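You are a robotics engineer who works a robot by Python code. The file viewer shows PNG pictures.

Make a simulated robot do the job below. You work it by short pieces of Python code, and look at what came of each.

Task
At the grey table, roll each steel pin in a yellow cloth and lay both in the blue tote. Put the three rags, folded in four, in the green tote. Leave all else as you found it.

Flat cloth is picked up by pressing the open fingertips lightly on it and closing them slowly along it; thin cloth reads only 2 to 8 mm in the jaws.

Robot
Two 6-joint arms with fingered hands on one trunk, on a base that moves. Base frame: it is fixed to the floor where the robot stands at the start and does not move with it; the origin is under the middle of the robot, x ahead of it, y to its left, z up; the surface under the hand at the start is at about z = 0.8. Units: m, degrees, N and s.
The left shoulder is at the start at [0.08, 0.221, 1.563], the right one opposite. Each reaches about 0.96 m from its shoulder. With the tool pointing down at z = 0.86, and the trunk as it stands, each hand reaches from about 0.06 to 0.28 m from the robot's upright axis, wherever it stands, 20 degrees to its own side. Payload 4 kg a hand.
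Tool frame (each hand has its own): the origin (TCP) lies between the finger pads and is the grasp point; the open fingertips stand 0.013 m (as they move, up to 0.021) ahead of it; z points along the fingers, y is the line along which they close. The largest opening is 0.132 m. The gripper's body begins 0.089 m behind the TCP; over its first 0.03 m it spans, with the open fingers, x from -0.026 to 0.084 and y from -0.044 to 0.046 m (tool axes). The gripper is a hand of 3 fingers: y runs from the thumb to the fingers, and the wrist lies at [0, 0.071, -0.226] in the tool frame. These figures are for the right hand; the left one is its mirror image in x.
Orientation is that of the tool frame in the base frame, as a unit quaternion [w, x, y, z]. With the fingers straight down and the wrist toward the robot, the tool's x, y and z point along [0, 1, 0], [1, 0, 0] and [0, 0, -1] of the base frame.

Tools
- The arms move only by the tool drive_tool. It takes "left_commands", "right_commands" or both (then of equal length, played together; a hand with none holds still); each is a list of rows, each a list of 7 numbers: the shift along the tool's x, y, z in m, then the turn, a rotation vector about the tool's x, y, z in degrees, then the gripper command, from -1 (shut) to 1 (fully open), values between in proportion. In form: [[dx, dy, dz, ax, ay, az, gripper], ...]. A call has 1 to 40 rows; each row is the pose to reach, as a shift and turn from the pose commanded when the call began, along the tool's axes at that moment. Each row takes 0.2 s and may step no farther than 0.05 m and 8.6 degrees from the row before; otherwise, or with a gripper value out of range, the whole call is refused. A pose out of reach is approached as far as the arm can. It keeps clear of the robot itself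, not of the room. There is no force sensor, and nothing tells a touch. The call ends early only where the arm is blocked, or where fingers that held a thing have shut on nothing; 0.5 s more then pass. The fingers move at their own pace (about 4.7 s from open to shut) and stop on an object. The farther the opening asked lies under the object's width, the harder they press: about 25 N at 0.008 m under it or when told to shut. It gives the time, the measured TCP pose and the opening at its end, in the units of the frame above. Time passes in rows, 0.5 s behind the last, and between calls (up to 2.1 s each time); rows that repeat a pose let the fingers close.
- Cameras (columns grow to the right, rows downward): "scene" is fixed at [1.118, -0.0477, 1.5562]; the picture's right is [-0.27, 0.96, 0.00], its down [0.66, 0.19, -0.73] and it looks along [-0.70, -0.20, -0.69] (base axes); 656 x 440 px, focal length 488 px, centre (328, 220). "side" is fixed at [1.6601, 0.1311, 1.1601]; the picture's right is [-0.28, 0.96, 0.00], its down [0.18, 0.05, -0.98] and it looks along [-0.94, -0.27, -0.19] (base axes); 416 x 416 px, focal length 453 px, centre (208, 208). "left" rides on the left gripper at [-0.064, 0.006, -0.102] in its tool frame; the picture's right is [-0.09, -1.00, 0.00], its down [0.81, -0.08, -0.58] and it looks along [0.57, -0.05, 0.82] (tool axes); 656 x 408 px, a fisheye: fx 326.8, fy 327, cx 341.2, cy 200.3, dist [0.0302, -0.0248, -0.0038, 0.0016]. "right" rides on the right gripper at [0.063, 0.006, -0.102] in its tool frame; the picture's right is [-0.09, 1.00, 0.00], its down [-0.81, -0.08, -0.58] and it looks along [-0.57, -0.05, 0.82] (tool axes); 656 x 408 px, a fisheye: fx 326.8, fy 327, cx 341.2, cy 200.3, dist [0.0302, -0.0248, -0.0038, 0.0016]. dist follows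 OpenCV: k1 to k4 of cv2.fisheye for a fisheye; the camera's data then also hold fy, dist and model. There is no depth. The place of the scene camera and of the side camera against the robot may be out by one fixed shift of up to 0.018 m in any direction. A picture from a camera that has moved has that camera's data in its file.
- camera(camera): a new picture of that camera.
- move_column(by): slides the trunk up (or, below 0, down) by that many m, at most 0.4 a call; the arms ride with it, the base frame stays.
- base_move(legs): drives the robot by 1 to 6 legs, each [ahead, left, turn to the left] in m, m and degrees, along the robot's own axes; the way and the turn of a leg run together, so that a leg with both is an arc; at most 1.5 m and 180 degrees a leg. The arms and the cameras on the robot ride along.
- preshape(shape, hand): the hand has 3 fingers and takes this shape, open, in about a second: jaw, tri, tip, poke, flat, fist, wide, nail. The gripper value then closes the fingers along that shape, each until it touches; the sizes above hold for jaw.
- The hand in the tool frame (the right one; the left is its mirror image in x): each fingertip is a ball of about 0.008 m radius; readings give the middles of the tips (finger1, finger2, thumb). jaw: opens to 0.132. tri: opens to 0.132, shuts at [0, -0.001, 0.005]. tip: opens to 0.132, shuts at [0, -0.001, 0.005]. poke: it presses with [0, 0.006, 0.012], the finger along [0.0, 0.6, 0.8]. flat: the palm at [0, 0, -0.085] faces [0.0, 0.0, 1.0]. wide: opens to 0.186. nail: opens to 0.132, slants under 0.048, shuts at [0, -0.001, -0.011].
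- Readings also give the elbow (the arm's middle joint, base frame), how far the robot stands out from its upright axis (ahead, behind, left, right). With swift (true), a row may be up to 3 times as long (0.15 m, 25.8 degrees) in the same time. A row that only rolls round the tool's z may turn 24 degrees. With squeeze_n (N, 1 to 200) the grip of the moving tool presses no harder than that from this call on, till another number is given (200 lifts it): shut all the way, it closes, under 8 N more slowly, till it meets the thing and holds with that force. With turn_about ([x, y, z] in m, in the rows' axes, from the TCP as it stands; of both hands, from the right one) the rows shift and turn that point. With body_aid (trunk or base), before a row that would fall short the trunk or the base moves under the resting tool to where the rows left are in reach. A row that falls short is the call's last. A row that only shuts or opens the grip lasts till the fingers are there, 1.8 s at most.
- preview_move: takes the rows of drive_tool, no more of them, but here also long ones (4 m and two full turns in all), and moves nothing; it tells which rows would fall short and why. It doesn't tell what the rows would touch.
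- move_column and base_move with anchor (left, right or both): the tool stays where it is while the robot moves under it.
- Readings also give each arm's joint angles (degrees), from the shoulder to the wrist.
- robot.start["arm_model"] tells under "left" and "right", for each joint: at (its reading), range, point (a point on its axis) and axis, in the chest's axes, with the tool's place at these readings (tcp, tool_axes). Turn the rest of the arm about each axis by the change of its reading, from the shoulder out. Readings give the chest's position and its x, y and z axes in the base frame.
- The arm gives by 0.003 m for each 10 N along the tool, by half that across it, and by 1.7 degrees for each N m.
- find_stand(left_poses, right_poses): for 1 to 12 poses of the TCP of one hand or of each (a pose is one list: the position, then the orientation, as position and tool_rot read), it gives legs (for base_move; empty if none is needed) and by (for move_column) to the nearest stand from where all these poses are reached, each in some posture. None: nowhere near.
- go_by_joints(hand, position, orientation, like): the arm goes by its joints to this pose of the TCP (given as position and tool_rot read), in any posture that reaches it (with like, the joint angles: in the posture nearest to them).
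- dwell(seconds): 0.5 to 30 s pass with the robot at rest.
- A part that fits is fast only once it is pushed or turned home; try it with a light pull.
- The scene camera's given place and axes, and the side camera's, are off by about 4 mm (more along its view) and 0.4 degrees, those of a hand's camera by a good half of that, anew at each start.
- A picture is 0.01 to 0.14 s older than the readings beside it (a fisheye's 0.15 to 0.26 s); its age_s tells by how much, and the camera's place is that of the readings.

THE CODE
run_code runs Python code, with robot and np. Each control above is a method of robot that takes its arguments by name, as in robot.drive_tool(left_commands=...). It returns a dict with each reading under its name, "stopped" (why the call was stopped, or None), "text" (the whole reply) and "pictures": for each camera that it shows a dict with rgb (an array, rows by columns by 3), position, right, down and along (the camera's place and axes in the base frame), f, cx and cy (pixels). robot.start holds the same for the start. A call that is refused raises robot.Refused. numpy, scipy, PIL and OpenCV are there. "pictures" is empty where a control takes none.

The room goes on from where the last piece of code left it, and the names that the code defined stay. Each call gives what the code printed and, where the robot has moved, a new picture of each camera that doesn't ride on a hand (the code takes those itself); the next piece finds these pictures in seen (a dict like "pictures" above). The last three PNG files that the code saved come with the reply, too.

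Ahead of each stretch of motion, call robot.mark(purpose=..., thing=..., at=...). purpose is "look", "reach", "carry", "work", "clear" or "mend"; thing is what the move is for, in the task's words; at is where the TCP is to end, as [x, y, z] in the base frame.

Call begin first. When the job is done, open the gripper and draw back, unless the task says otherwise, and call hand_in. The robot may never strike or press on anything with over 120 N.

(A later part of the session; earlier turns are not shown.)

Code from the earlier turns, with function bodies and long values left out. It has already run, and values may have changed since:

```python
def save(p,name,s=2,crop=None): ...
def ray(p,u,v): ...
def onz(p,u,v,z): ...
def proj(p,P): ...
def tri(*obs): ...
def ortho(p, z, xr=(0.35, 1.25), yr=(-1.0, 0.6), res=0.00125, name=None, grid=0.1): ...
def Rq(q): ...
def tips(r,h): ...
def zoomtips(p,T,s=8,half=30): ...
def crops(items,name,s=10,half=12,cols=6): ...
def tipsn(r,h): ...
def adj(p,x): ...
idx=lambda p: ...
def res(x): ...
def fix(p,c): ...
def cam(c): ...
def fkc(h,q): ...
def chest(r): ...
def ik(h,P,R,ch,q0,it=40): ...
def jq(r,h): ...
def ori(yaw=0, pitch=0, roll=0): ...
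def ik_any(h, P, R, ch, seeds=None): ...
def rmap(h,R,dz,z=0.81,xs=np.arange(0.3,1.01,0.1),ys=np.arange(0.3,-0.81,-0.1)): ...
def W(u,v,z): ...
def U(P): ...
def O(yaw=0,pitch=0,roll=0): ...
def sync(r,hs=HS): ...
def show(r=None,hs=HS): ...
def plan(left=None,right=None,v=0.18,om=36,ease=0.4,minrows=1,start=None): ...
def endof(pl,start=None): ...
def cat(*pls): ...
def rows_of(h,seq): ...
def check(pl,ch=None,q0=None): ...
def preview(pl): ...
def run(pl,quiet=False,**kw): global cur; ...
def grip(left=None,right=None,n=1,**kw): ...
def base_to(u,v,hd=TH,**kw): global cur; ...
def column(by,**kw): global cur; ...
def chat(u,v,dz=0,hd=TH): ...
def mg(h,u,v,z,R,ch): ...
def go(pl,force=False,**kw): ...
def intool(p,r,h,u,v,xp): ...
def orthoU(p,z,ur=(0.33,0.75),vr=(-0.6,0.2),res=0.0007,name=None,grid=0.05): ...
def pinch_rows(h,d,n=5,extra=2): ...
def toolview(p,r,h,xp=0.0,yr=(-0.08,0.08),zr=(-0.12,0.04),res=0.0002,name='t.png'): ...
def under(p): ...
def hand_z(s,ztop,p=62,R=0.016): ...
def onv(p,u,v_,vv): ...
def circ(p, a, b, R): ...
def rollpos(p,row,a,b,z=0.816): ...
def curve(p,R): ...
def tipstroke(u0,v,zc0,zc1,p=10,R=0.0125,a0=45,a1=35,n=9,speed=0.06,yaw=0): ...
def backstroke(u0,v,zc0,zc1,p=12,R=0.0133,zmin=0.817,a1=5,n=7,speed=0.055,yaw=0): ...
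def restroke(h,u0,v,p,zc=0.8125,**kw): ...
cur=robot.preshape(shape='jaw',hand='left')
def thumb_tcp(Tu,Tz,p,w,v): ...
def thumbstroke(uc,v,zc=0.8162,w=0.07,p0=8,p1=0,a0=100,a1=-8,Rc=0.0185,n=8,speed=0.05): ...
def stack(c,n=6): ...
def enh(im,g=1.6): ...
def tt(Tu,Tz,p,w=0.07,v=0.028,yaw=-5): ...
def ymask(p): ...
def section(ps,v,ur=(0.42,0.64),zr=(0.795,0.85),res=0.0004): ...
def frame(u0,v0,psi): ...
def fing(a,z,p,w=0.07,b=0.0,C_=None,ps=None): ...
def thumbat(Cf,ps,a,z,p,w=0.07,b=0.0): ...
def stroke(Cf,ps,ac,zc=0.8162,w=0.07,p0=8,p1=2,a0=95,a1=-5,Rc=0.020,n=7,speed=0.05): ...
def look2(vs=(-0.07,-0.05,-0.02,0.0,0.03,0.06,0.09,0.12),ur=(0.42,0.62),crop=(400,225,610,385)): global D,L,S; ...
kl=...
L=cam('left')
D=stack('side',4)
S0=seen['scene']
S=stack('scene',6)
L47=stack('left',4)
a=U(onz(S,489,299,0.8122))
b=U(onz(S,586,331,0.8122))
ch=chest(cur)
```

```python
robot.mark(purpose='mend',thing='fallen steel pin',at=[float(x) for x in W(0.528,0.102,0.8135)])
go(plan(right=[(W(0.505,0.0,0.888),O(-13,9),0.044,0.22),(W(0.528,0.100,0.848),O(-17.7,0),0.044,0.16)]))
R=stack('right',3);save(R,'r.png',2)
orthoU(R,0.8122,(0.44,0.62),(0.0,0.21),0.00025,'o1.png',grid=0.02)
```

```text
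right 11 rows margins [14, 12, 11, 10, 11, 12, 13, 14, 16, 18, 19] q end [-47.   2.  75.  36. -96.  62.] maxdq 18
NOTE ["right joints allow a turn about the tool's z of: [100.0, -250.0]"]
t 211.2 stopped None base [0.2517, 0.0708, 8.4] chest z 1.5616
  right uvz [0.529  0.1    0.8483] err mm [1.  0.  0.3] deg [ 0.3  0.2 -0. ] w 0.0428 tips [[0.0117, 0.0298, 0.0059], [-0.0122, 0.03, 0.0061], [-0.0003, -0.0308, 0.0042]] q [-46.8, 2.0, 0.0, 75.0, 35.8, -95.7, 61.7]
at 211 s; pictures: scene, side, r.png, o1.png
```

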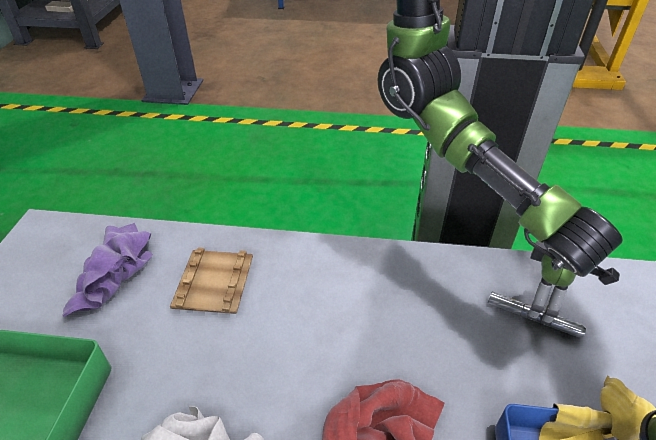

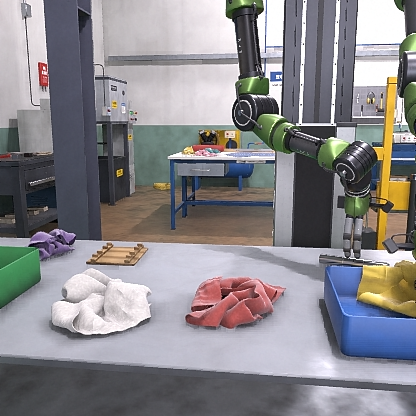

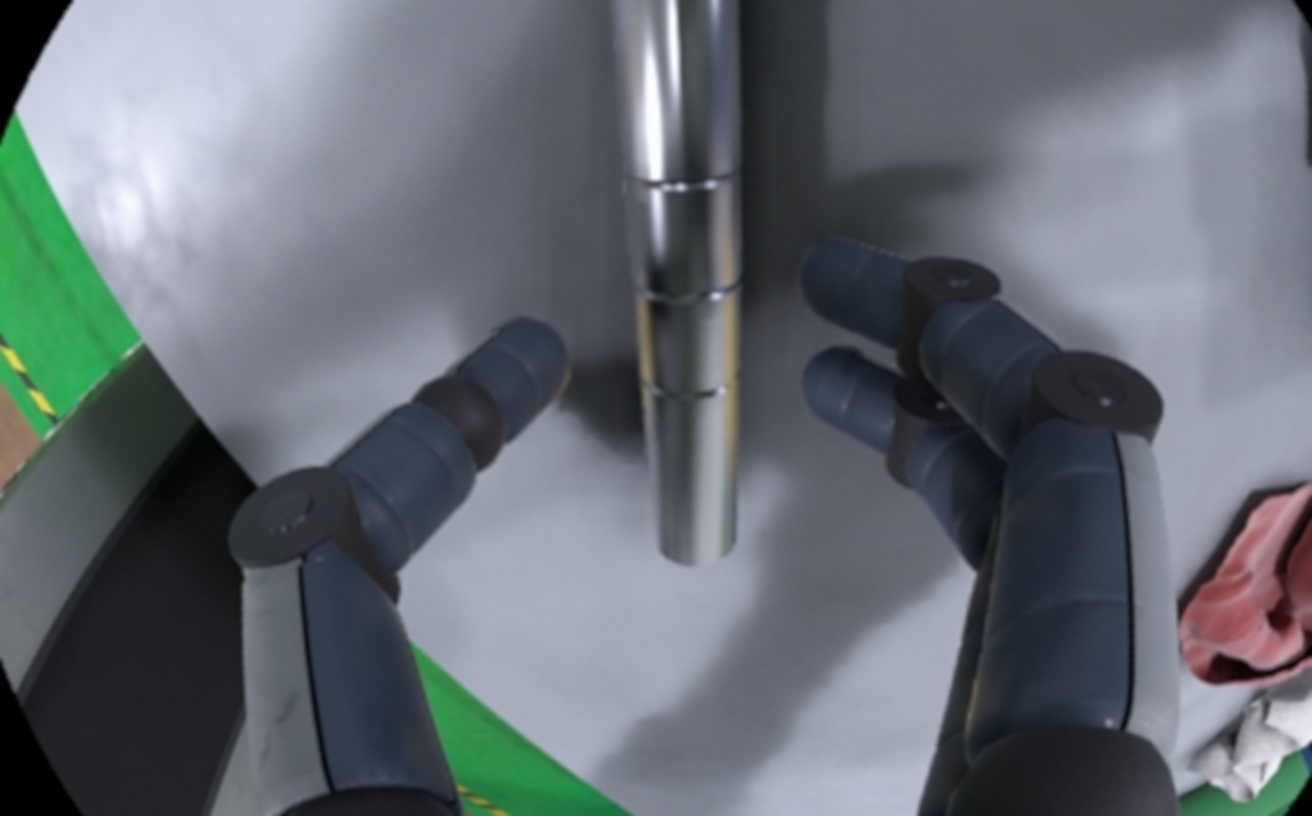

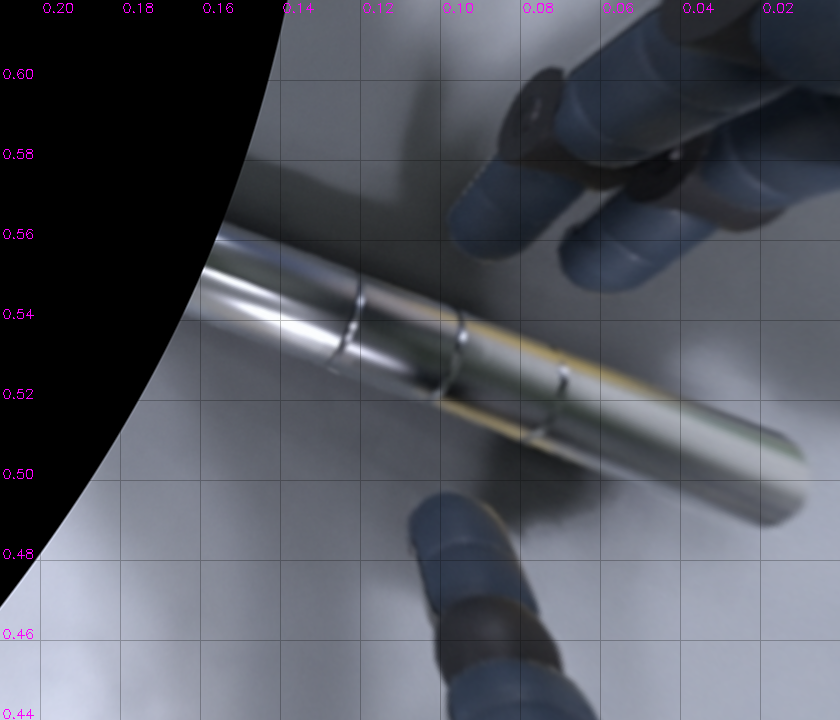

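```python
go(plan(right=[(W(0.5305,0.099,0.8142),O(-20,0),0.036,0.06)]),quiet=True)
run({'right':[(W(0.5305,0.099,0.8142),O(-20,0),0.0)]*3},squeeze_n=25)
robot.mark(purpose='mend',thing='fallen steel pin',at=[float(x) for x in W(0.50,-0.21,0.835)])
go(plan(right=[(W(0.5305,0.098,0.828),O(-20,0),0.0,0.04),(W(0.525,0.06,0.836),O(-17,1),0.0,0.12),(W(0.50,-0.21,0.835),O(0,2),0.0,0.2)]))
R=cam('right');save(R,'r.png',2)
```

```text
right 5 rows margins [19, 21, 23, 24, 25] q end [-46.   4.  67.  36. -90.  60.] maxdq 3
NOTE ["right joints allow a turn about the tool's z of: [100.0, -250.0]"]
NOTE ["right joints allow a turn about the tool's z of: [100.0, -250.0]"]
t 214.4 stopped None base [0.2517, 0.0708, 8.4] chest z 1.5616
  right uvz [0.531  0.0993 0.814 ] err mm [ 0.5  0.3 -0.2] deg [ 0.1 -0.1  0. ] w 0.0212 tips [[0.0116, 0.0162, 0.0052], [-0.0124, 0.0159, 0.0044], [0.0001, -0.0192, 0.0032]] q [-46.5, 3.9, 0.0, 66.6, 36.0, -89.2, 59.5]
right 13 rows margins [25, 24, 22, 20, 17, 14, 12, 9, 6, 4, 3, 3, 3] q end [   4.  -20.   94.   -3. -112.   -4.] maxdq 12
NOTE ["right joints allow a turn about the tool's z of: [80.0, -160.0]"]
t 217.7 stopped None base [0.2517, 0.0708, 8.3] chest z 1.5616
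  right uvz [ 0.5014 -0.2105  0.8345] err mm [ 1.4 -0.5 -0.5] deg [ 0.4  0.4 -0. ] w 0.0209 tips [[0.0115, 0.0168, 0.0055], [-0.0124, 0.0159, 0.0044], [0.0001, -0.0192, 0.0032]] q [3.9, -19.6, 0.0, 93.2, -2.4, -111.9, -4.4]
at 218 s; pictures: scene, side, r.png
```

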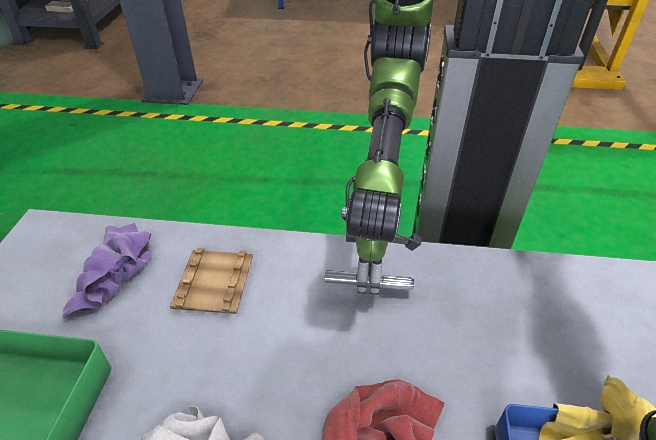

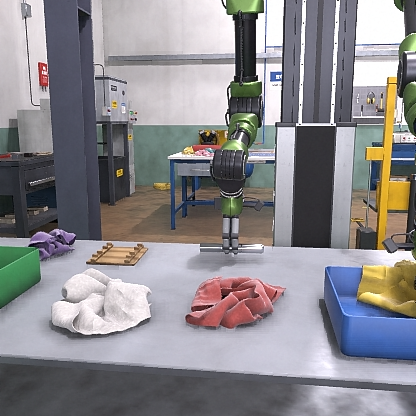

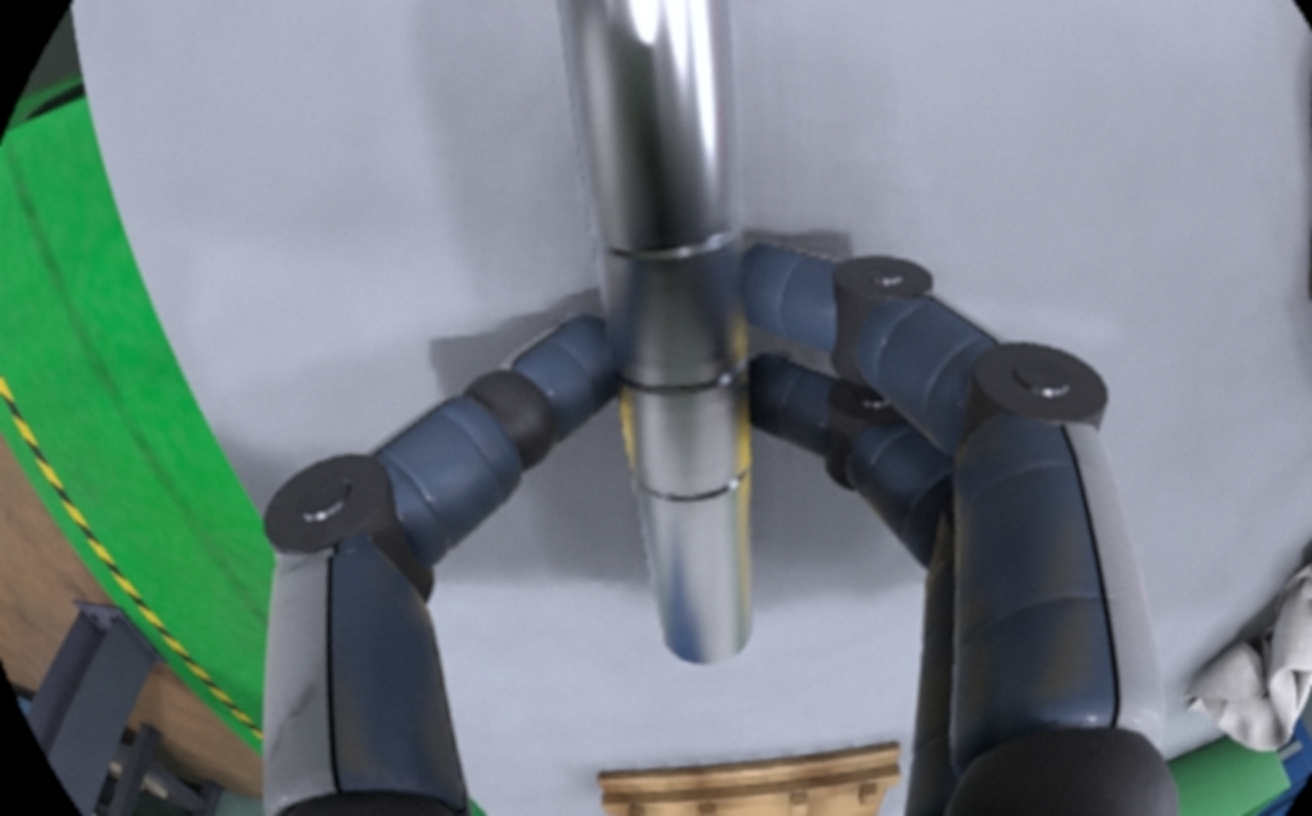

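```python
robot.mark(purpose='mend',thing='yellow cloth',at=[float(x) for x in W(0.48,0.045,0.82)])
go(plan(left=[(W(0.850,0.176,0.885),O(0,26),0,0.12),(W(0.815,0.15,0.975),O(0,39),0),(W(0.735,0.095,1.035),O(0,45),0),(W(0.655,0.05,1.04),O(0,45),0)]))
L=cam('left');S=stack('scene',3);D=stack('side',3)
save(L,'l.png',2);save(S,'s.png',5,(420,180,656,440));save(D,'d.png',6,(240,140,416,310))
```

```text
left 13 rows margins [30, 25, 21, 19, 17, 16, 14, 12, 12, 12, 12, 11, 11] q end [ -44.  -14.  121.   -4. -103.   43.] maxdq 12
NOTE ["left joints allow a turn about the tool's z of: [40.0, -110.0]"]
t 220.8 stopped None base [0.2517, 0.0708, 8.4] chest z 1.5616
  left uvz [0.6547 0.0496 1.0411] err mm [-0.3 -0.4  1.1] deg [ 0.  -0.1  0. ] w 0.0079 tips [[-0.0121, -0.0073, 0.0021], [0.0121, -0.0083, 0.0008], [0.0, -0.0187, 0.0013]] q [-43.5, -14.1, 0.0, 120.8, -3.6, -103.1, 42.9]
at 222 s; pictures: scene, side, l.png, s.png, d.png
```

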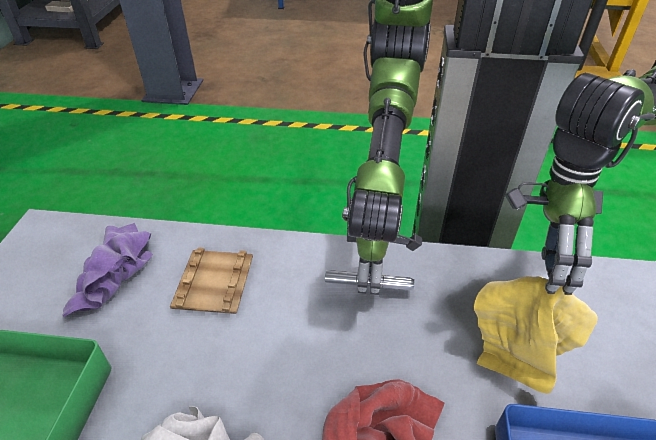

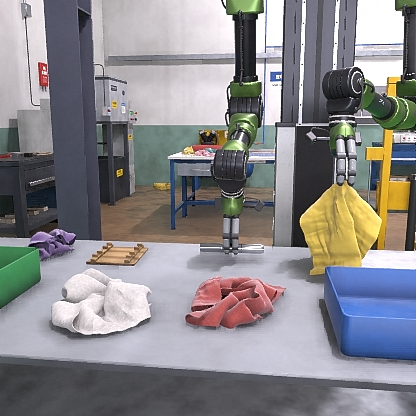

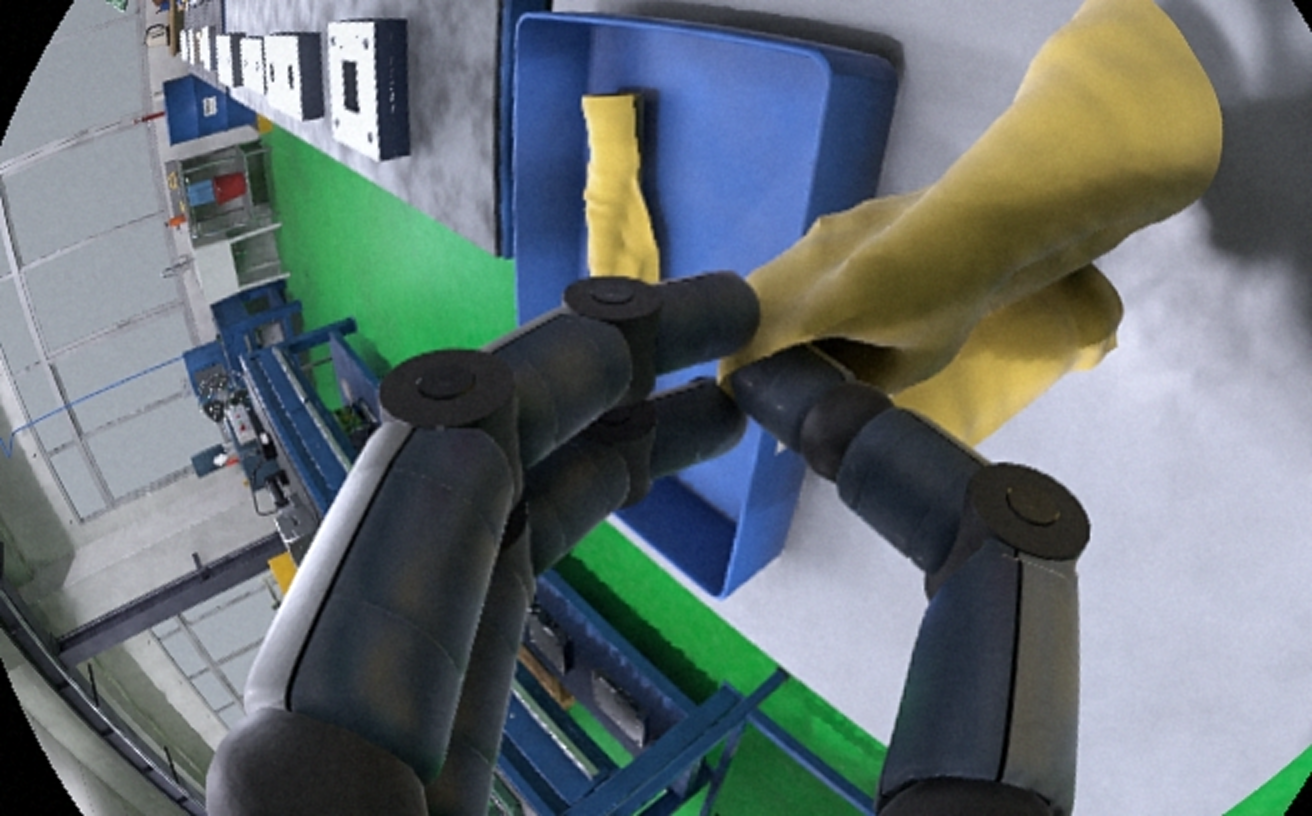

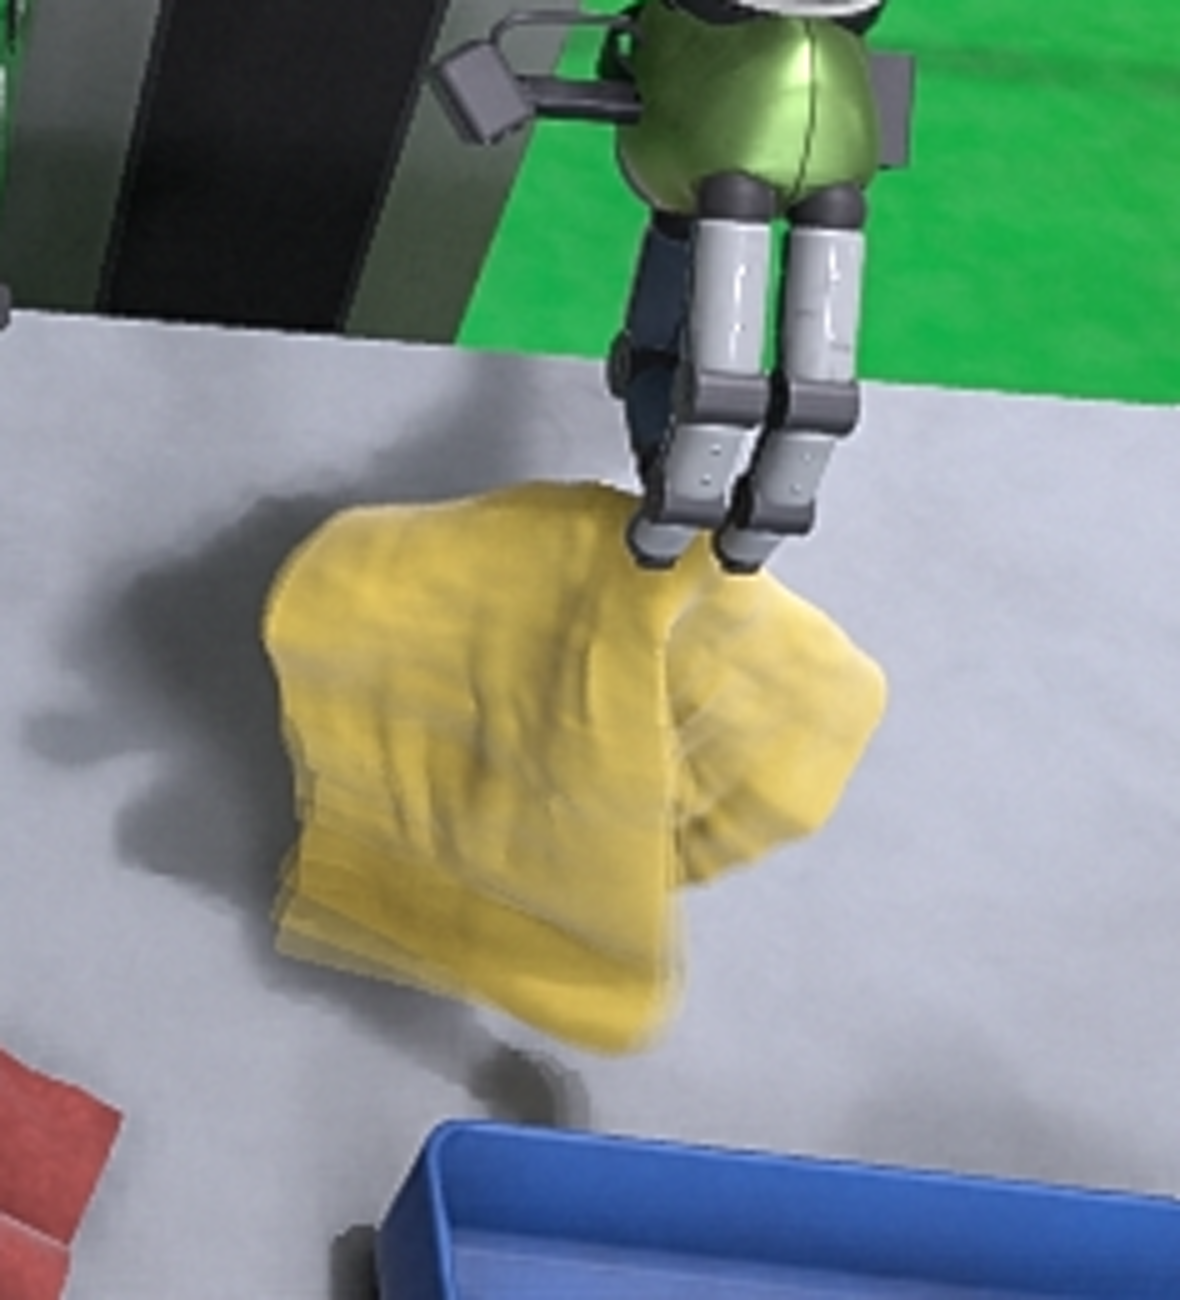

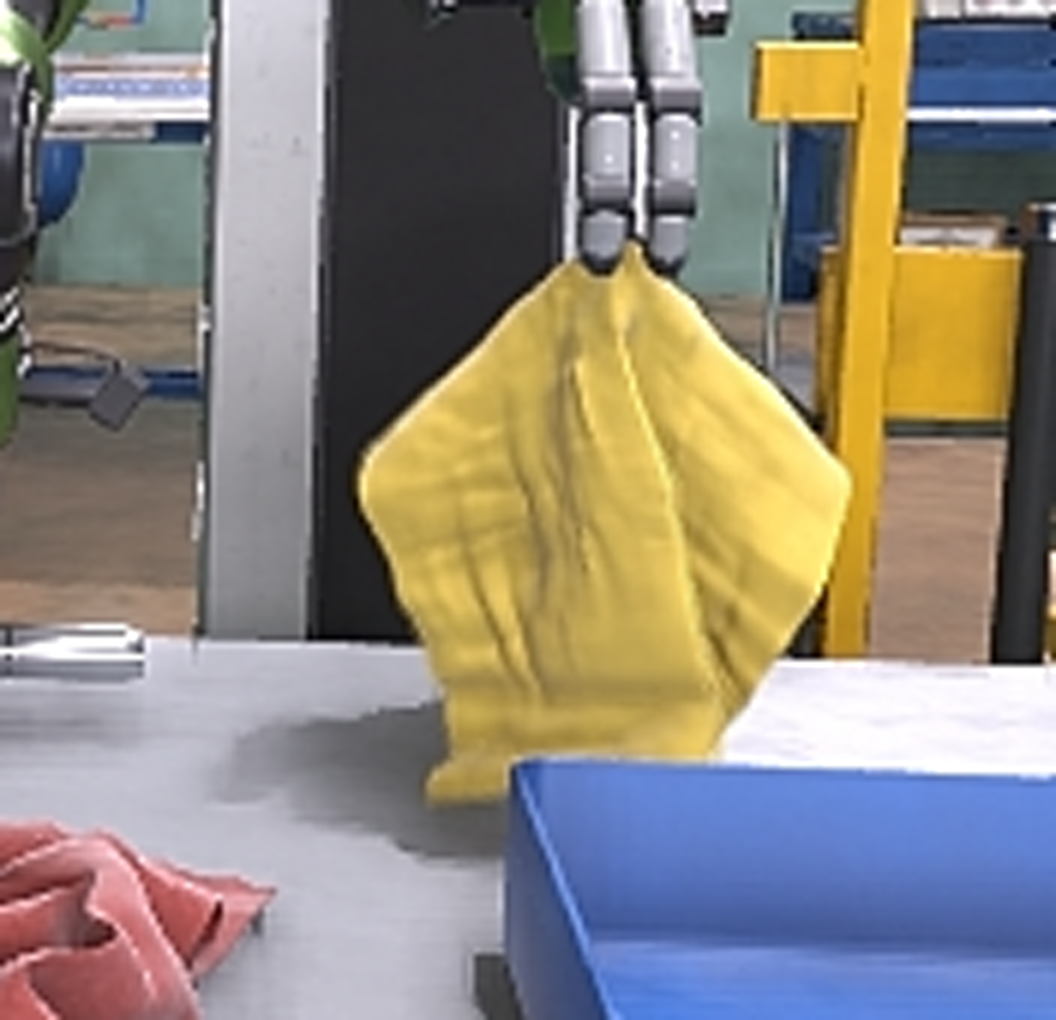

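```python
go(plan(left=[(W(0.635,0.048,1.005),O(0,38),0,0.12),(W(0.565,0.045,0.945),O(0,24),0,0.12),(W(0.495,0.045,0.895),O(0,12),0,0.12),(W(0.478,0.045,0.865),O(0,6),0,0.08)]))
L=cam('left');S=stack('scene',3);D=stack('side',3)
save(L,'l.png',2);save(S,'s.png',6,(410,220,620,400));save(D,'d.png',7,(240,190,416,300))
```

```text
left 14 rows margins [11, 11, 10, 10, 9, 9, 9, 9, 9, 10, 10, 10, 10, 10] q end [ -47.  -15.   95.   25. -104.   49.] maxdq 3
NOTE ["left joints allow a turn about the tool's z of: [30.0, -110.0]"]
t 227.2 stopped None base [0.2517, 0.0708, 8.4] chest z 1.5616
  left uvz [0.4774 0.0443 0.8656] err mm [-0.6 -0.7  0.6] deg [-0.1  0.1  0.1] w 0.0079 tips [[-0.0121, -0.0073, 0.0021], [0.0121, -0.0083, 0.0008], [0.0, -0.0187, 0.0013]] q [-47.2, -14.7, 0.0, 95.6, 25.3, -103.9, 48.7]
at 227 s; pictures: scene, side, l.png, s.png, d.png
```

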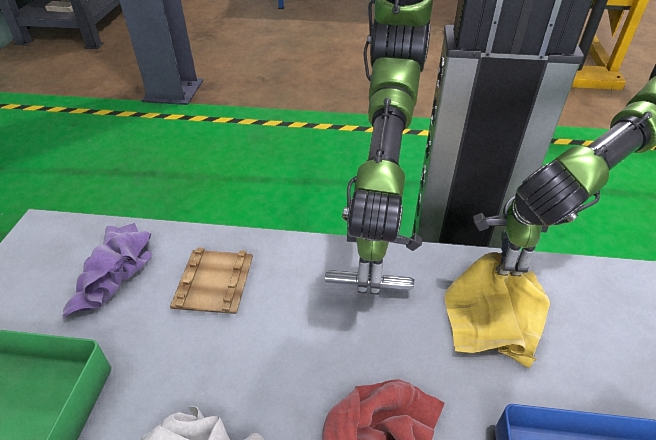

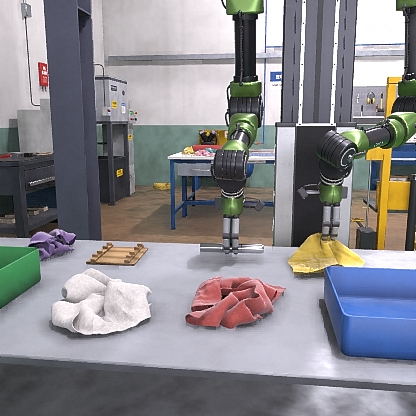

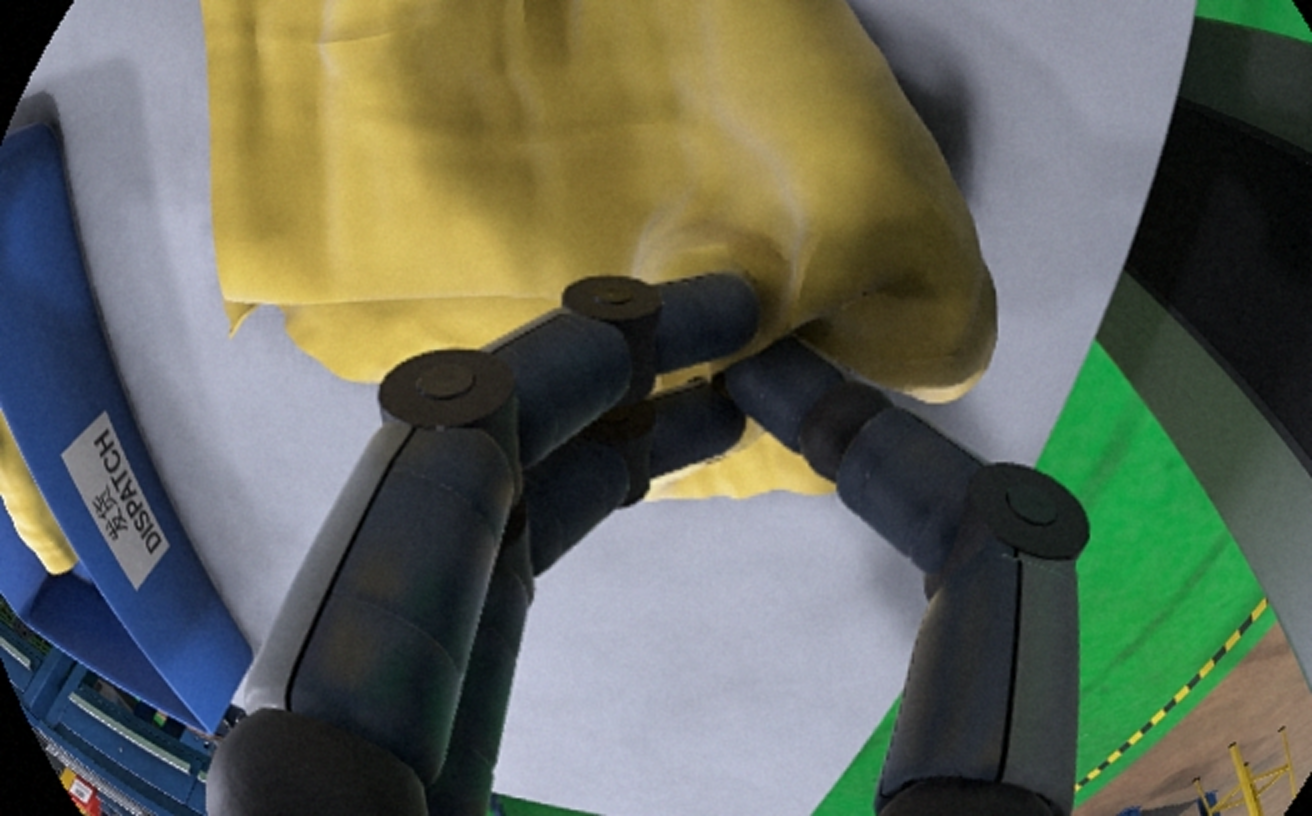

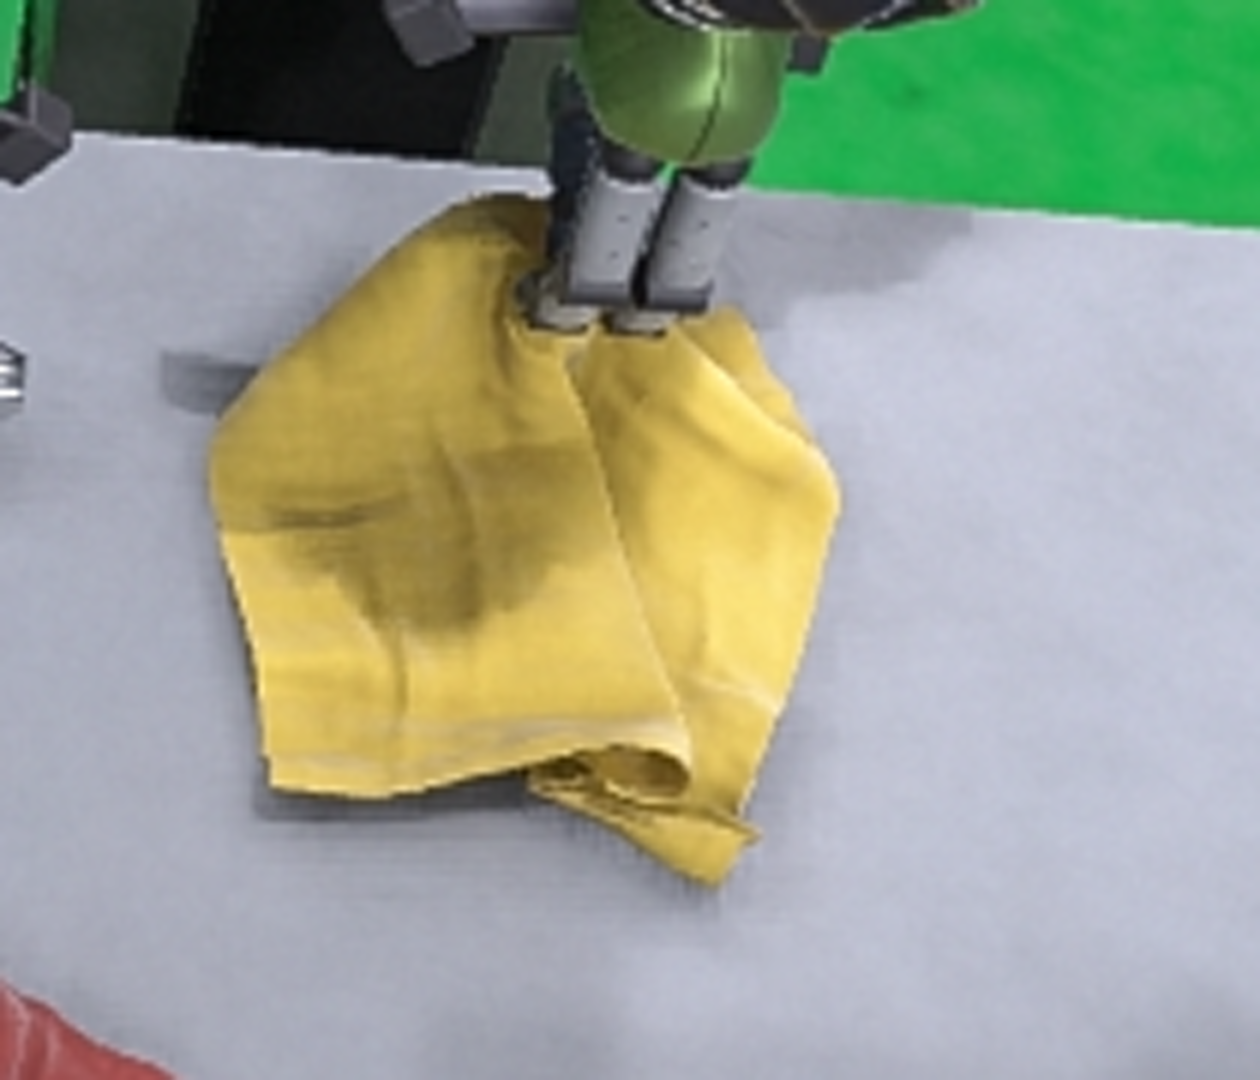

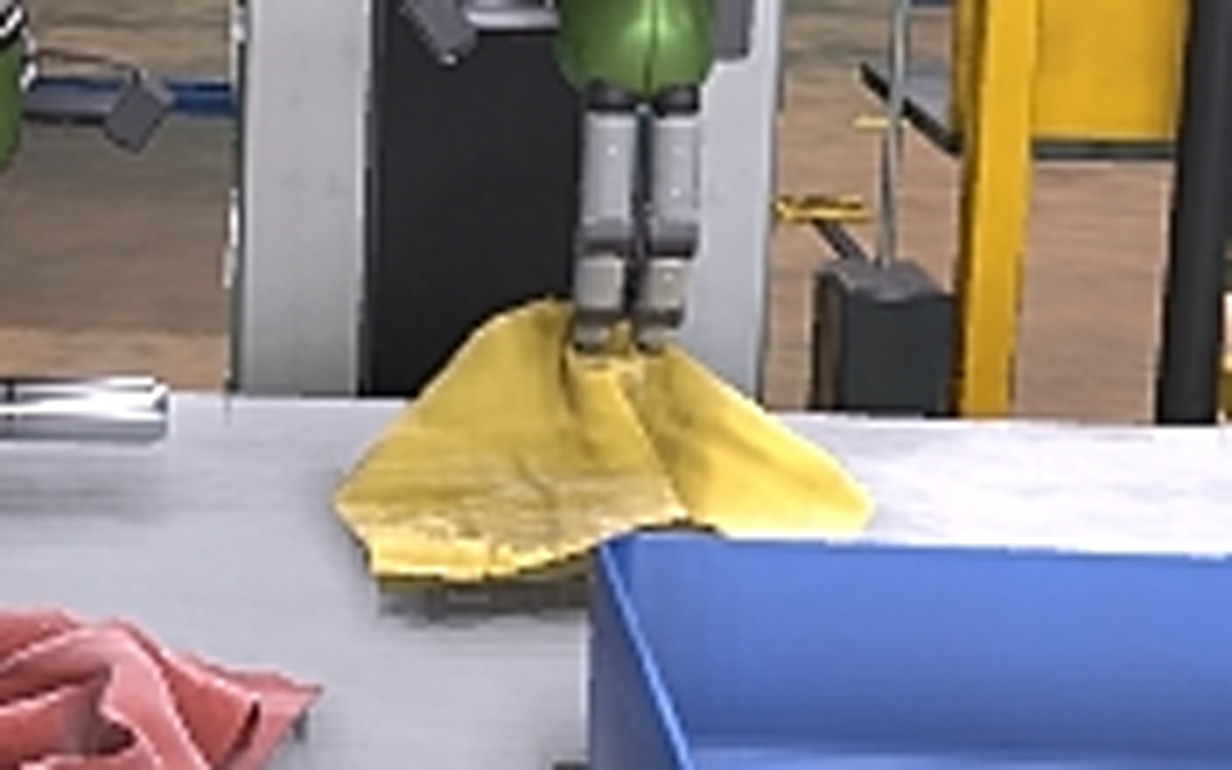

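```python
def sp(x,y,crop=(410,220),s=6): return (S,crop[0]+x/s,crop[1]+y/s)
cr=tri(sp(272,785),(D,240+378/7,190+575/7));print(U(cr[0]),cr[1])
for px in [(272,785),(390,795),(265,700),(720,882),(760,833),(535,785),(690,780),(778,710)]: print(px,U(onz(*sp(*px),0.803)).round(3),U(onz(*sp(*px),0.815)).round(3))
orthoU(S,0.808,(0.38,0.70),(-0.14,0.2),0.0004,'o2.png',grid=0.02)
```

```text
[ 0.62480704 -0.05260588  0.8154    ] [0.0001 0.0001]
(272, 785) [ 0.617 -0.05   0.803] [ 0.625 -0.052  0.815]
(390, 795) [ 0.616 -0.016  0.803] [ 0.624 -0.019  0.815]
(265, 700) [ 0.588 -0.05   0.803] [ 0.596 -0.052  0.815]
(720, 882) [0.634 0.075 0.803] [0.641 0.071 0.815]
(760, 833) [0.616 0.09  0.803] [0.624 0.085 0.815]
(535, 785) [0.608 0.027 0.803] [0.616 0.023 0.815]
(690, 780) [0.601 0.073 0.803] [0.609 0.068 0.815]
(778, 710) [0.573 0.103 0.803] [0.582 0.098 0.815]
at 227 s; pictures: o2.png
```

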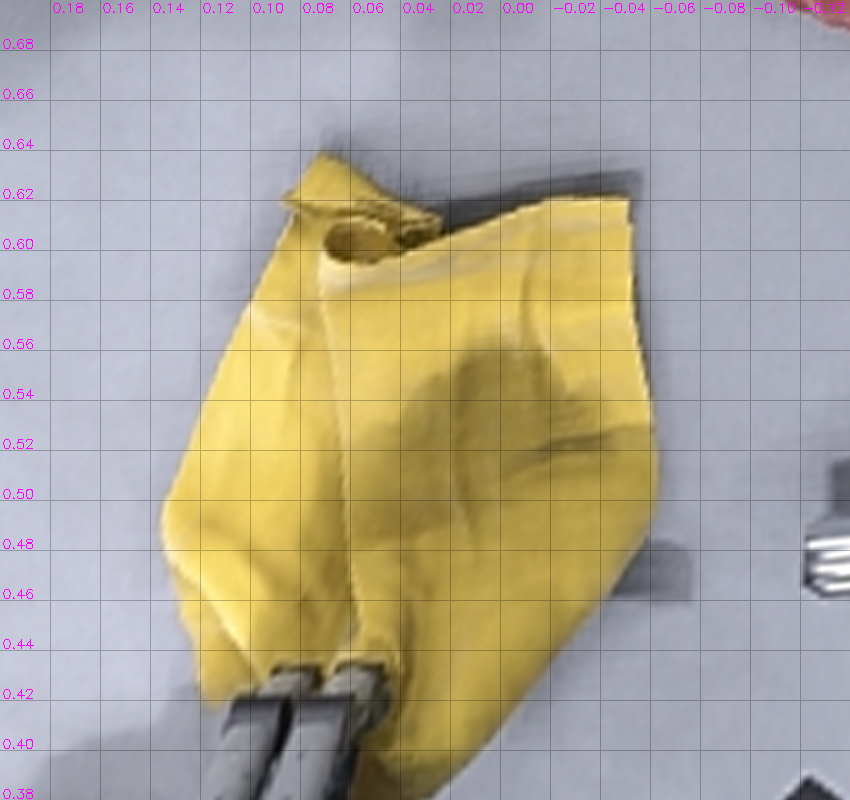

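```python
robot.mark(purpose='mend',thing='steel pin',at=[float(x) for x in W(0.50,-0.22,0.8145)])
go(plan(right=[(W(0.50,-0.22,0.8148),O(0,0),0.0,0.05)]),quiet=True)
run({'right':[(W(0.50,-0.22,0.8148),O(0,0),0.036)]},quiet=True)
robot.mark(purpose='mend',thing='yellow cloth corner',at=[float(x) for x in W(0.614,-0.034,0.8135)])
go(plan(right=[(W(0.501,-0.219,0.846),O(0,4),0.036,0.08),(W(0.56,-0.13,0.862),O(0,8),0.028,0.18),(W(0.614,-0.036,0.838),O(0,2),0.028,0.16)]))
R=stack('right',2);save(R,'r.png',2);S=stack('scene',3)
print(U(tri((S,410+272/6,220+785/6),(D,240+378/7,190+575/7))[0]))
orthoU(R,0.815,(0.52,0.68),(-0.12,0.04),0.00025,'o1.png',grid=0.02)
```

```text
right 5 rows margins [3, 3, 4, 4, 4] q end [   6.  -17.   87.   -4. -110.   -6.] maxdq 2
NOTE ["right joints allow a turn about the tool's z of: [100.0, -160.0]"]
NOTE ["right joints allow a turn about the tool's z of: [100.0, -160.0]"]
right 11 rows margins [4, 3, 3, 3, 2, 3, 2, 2, 3, 4, 4] q end [ -25.    2.   73.   16. -110.   26.] maxdq 8
NOTE ["right joints allow a turn about the tool's z of: [140.0, -60.0]"]
t 233.3 stopped None base [0.2517, 0.0708, 8.3] chest z 1.5616
  right uvz [ 0.6149 -0.0357  0.8377] err mm [ 0.9  0.3 -0.3] deg [-0.   0.3 -0. ] w 0.0277 tips [[0.0116, 0.0215, 0.005], [-0.0119, 0.0208, 0.0054], [0.0003, -0.0233, 0.0042]] q [-25.3, 2.6, 0.0, 72.8, 16.3, -110.1, 25.9]
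[ 0.62480704 -0.05260588  0.8154    ]
at 233 s; pictures: scene, side, r.png, o1.png
```

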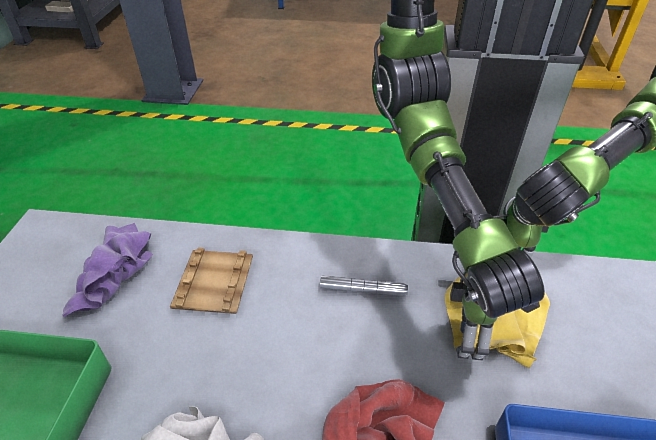

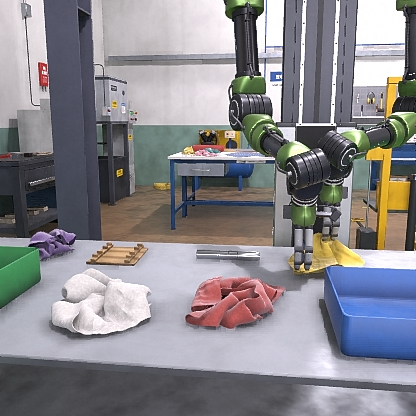

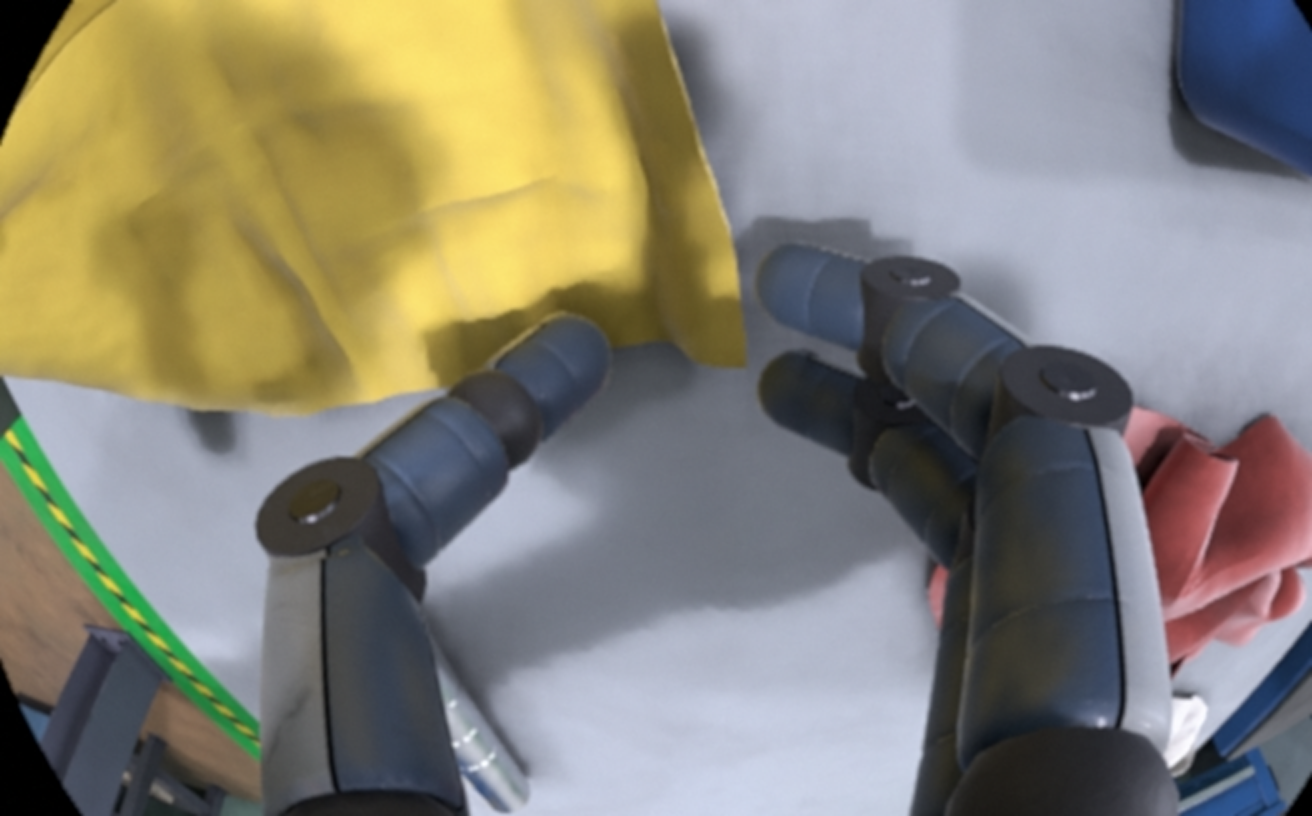

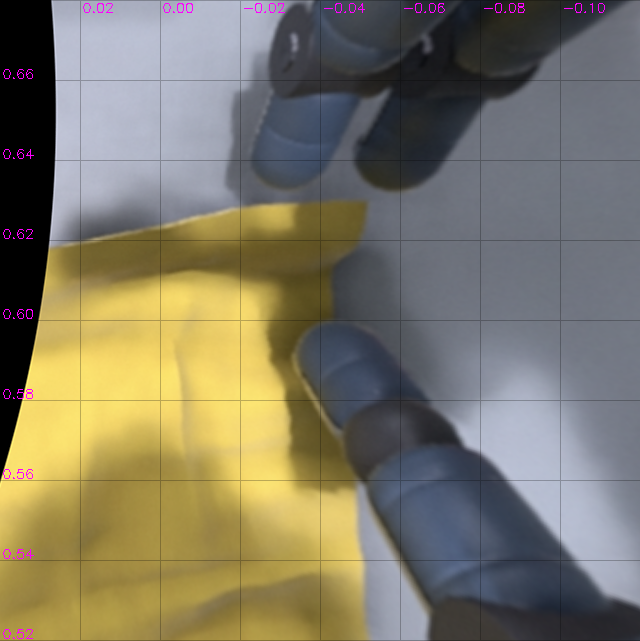

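```python
go(plan(right=[(W(0.618,-0.032,0.8146),O(0,0),0.028,0.06)]),quiet=True)
run({'right':pinch_rows('right',W(-0.007,0,0),n=4,extra=1)},squeeze_n=20)
robot.mark(purpose='mend',thing='yellow cloth corners',at=[float(x) for x in W(0.61,0.09,0.845)])
go(plan(left=[(W(0.478,0.046,0.860),O(0,6),0.028,0.01),(W(0.49,0.07,0.89),O(-4,12),0.028,0.14),(W(0.55,0.095,0.885),O(-10,12),0.028,0.14),(W(0.60,0.09,0.862),O(-14,8),0.028,0.14)],
        right=[(W(0.611,-0.040,0.826),O(0,1),0,0.05),(W(0.61,-0.075,0.845),O(0,6),0,0.1),(W(0.61,-0.115,0.852),O(0,8),0,0.1),(W(0.61,-0.135,0.850),O(0,8),0,0.1)]))
L=cam('left');R=cam('right');S=stack('scene',3);D=stack('side',3)
save(np.hstack([L['rgb'],R['rgb']]),'l.png',1.3);save(S,'s.png',6,(380,220,620,400))
```

```text
right 5 rows margins [5, 5, 7, 7, 8] q end [ -25.    6.   64.   16. -107.   24.] maxdq 3
NOTE ["right joints allow a turn about the tool's z of: [140.0, -70.0]"]
NOTE ["right joints allow a turn about the tool's z of: [140.0, -70.0]"]
t 236.2 stopped None base [0.2517, 0.0708, 8.3] chest z 1.5617
  right uvz [ 0.612  -0.032   0.8158] err mm [ 1.  -0.   1.2] deg [ 0.3  0.3 -0. ] w 0.0 tips [[0.0116, 0.0045, 0.0058], [-0.0119, 0.0055, 0.0059], [-0.0001, -0.0079, 0.0052]] q [-25.3, 5.4, 0.0, 65.0, 17.0, -107.1, 24.5]
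left 11 rows margins [11, 11, 11, 11, 9, 8, 6, 4, 2, 2, 2] q end [ -29.   -4.   86.    9. -112.   17.] maxdq 9
right 11 rows margins [8, 7, 6, 5, 5, 4, 4, 4, 4, 4, 4] q end [ -11.   -8.   87.    6. -111.   11.] maxdq 6
NOTE ["left joints allow a turn about the tool's z of: [190.0, -150.0]", "right joints allow a turn about the tool's z of: [150.0, -180.0]"]
t 239.0 stopped None base [0.2517, 0.0708, 8.4] chest z 1.5616
  left uvz [0.5996 0.0897 0.8627] err mm [-0.4 -0.3  0.7] deg [-0.   0.1  0.1] w 0.0284 tips [[-0.0117, 0.0215, 0.0053], [0.012, 0.0221, 0.0049], [0.0003, -0.0234, 0.0042]] q [-28.9, -4.6, 0.0, 86.1, 8.7, -112.3, 16.4]
  right uvz [ 0.6109 -0.1353  0.8491] err mm [ 0.9 -0.3 -0.9] deg [ 0.1  0.4 -0.1] w 0.0 tips [[0.0124, 0.0036, 0.0061], [-0.0121, 0.0014, 0.0055], [0.0007, -0.0071, 0.0036]] q [-11.2, -7.3, 0.0, 86.4, 6.2, -110.7, 11.5]
at 239 s; pictures: scene, side, l.png, s.png
```

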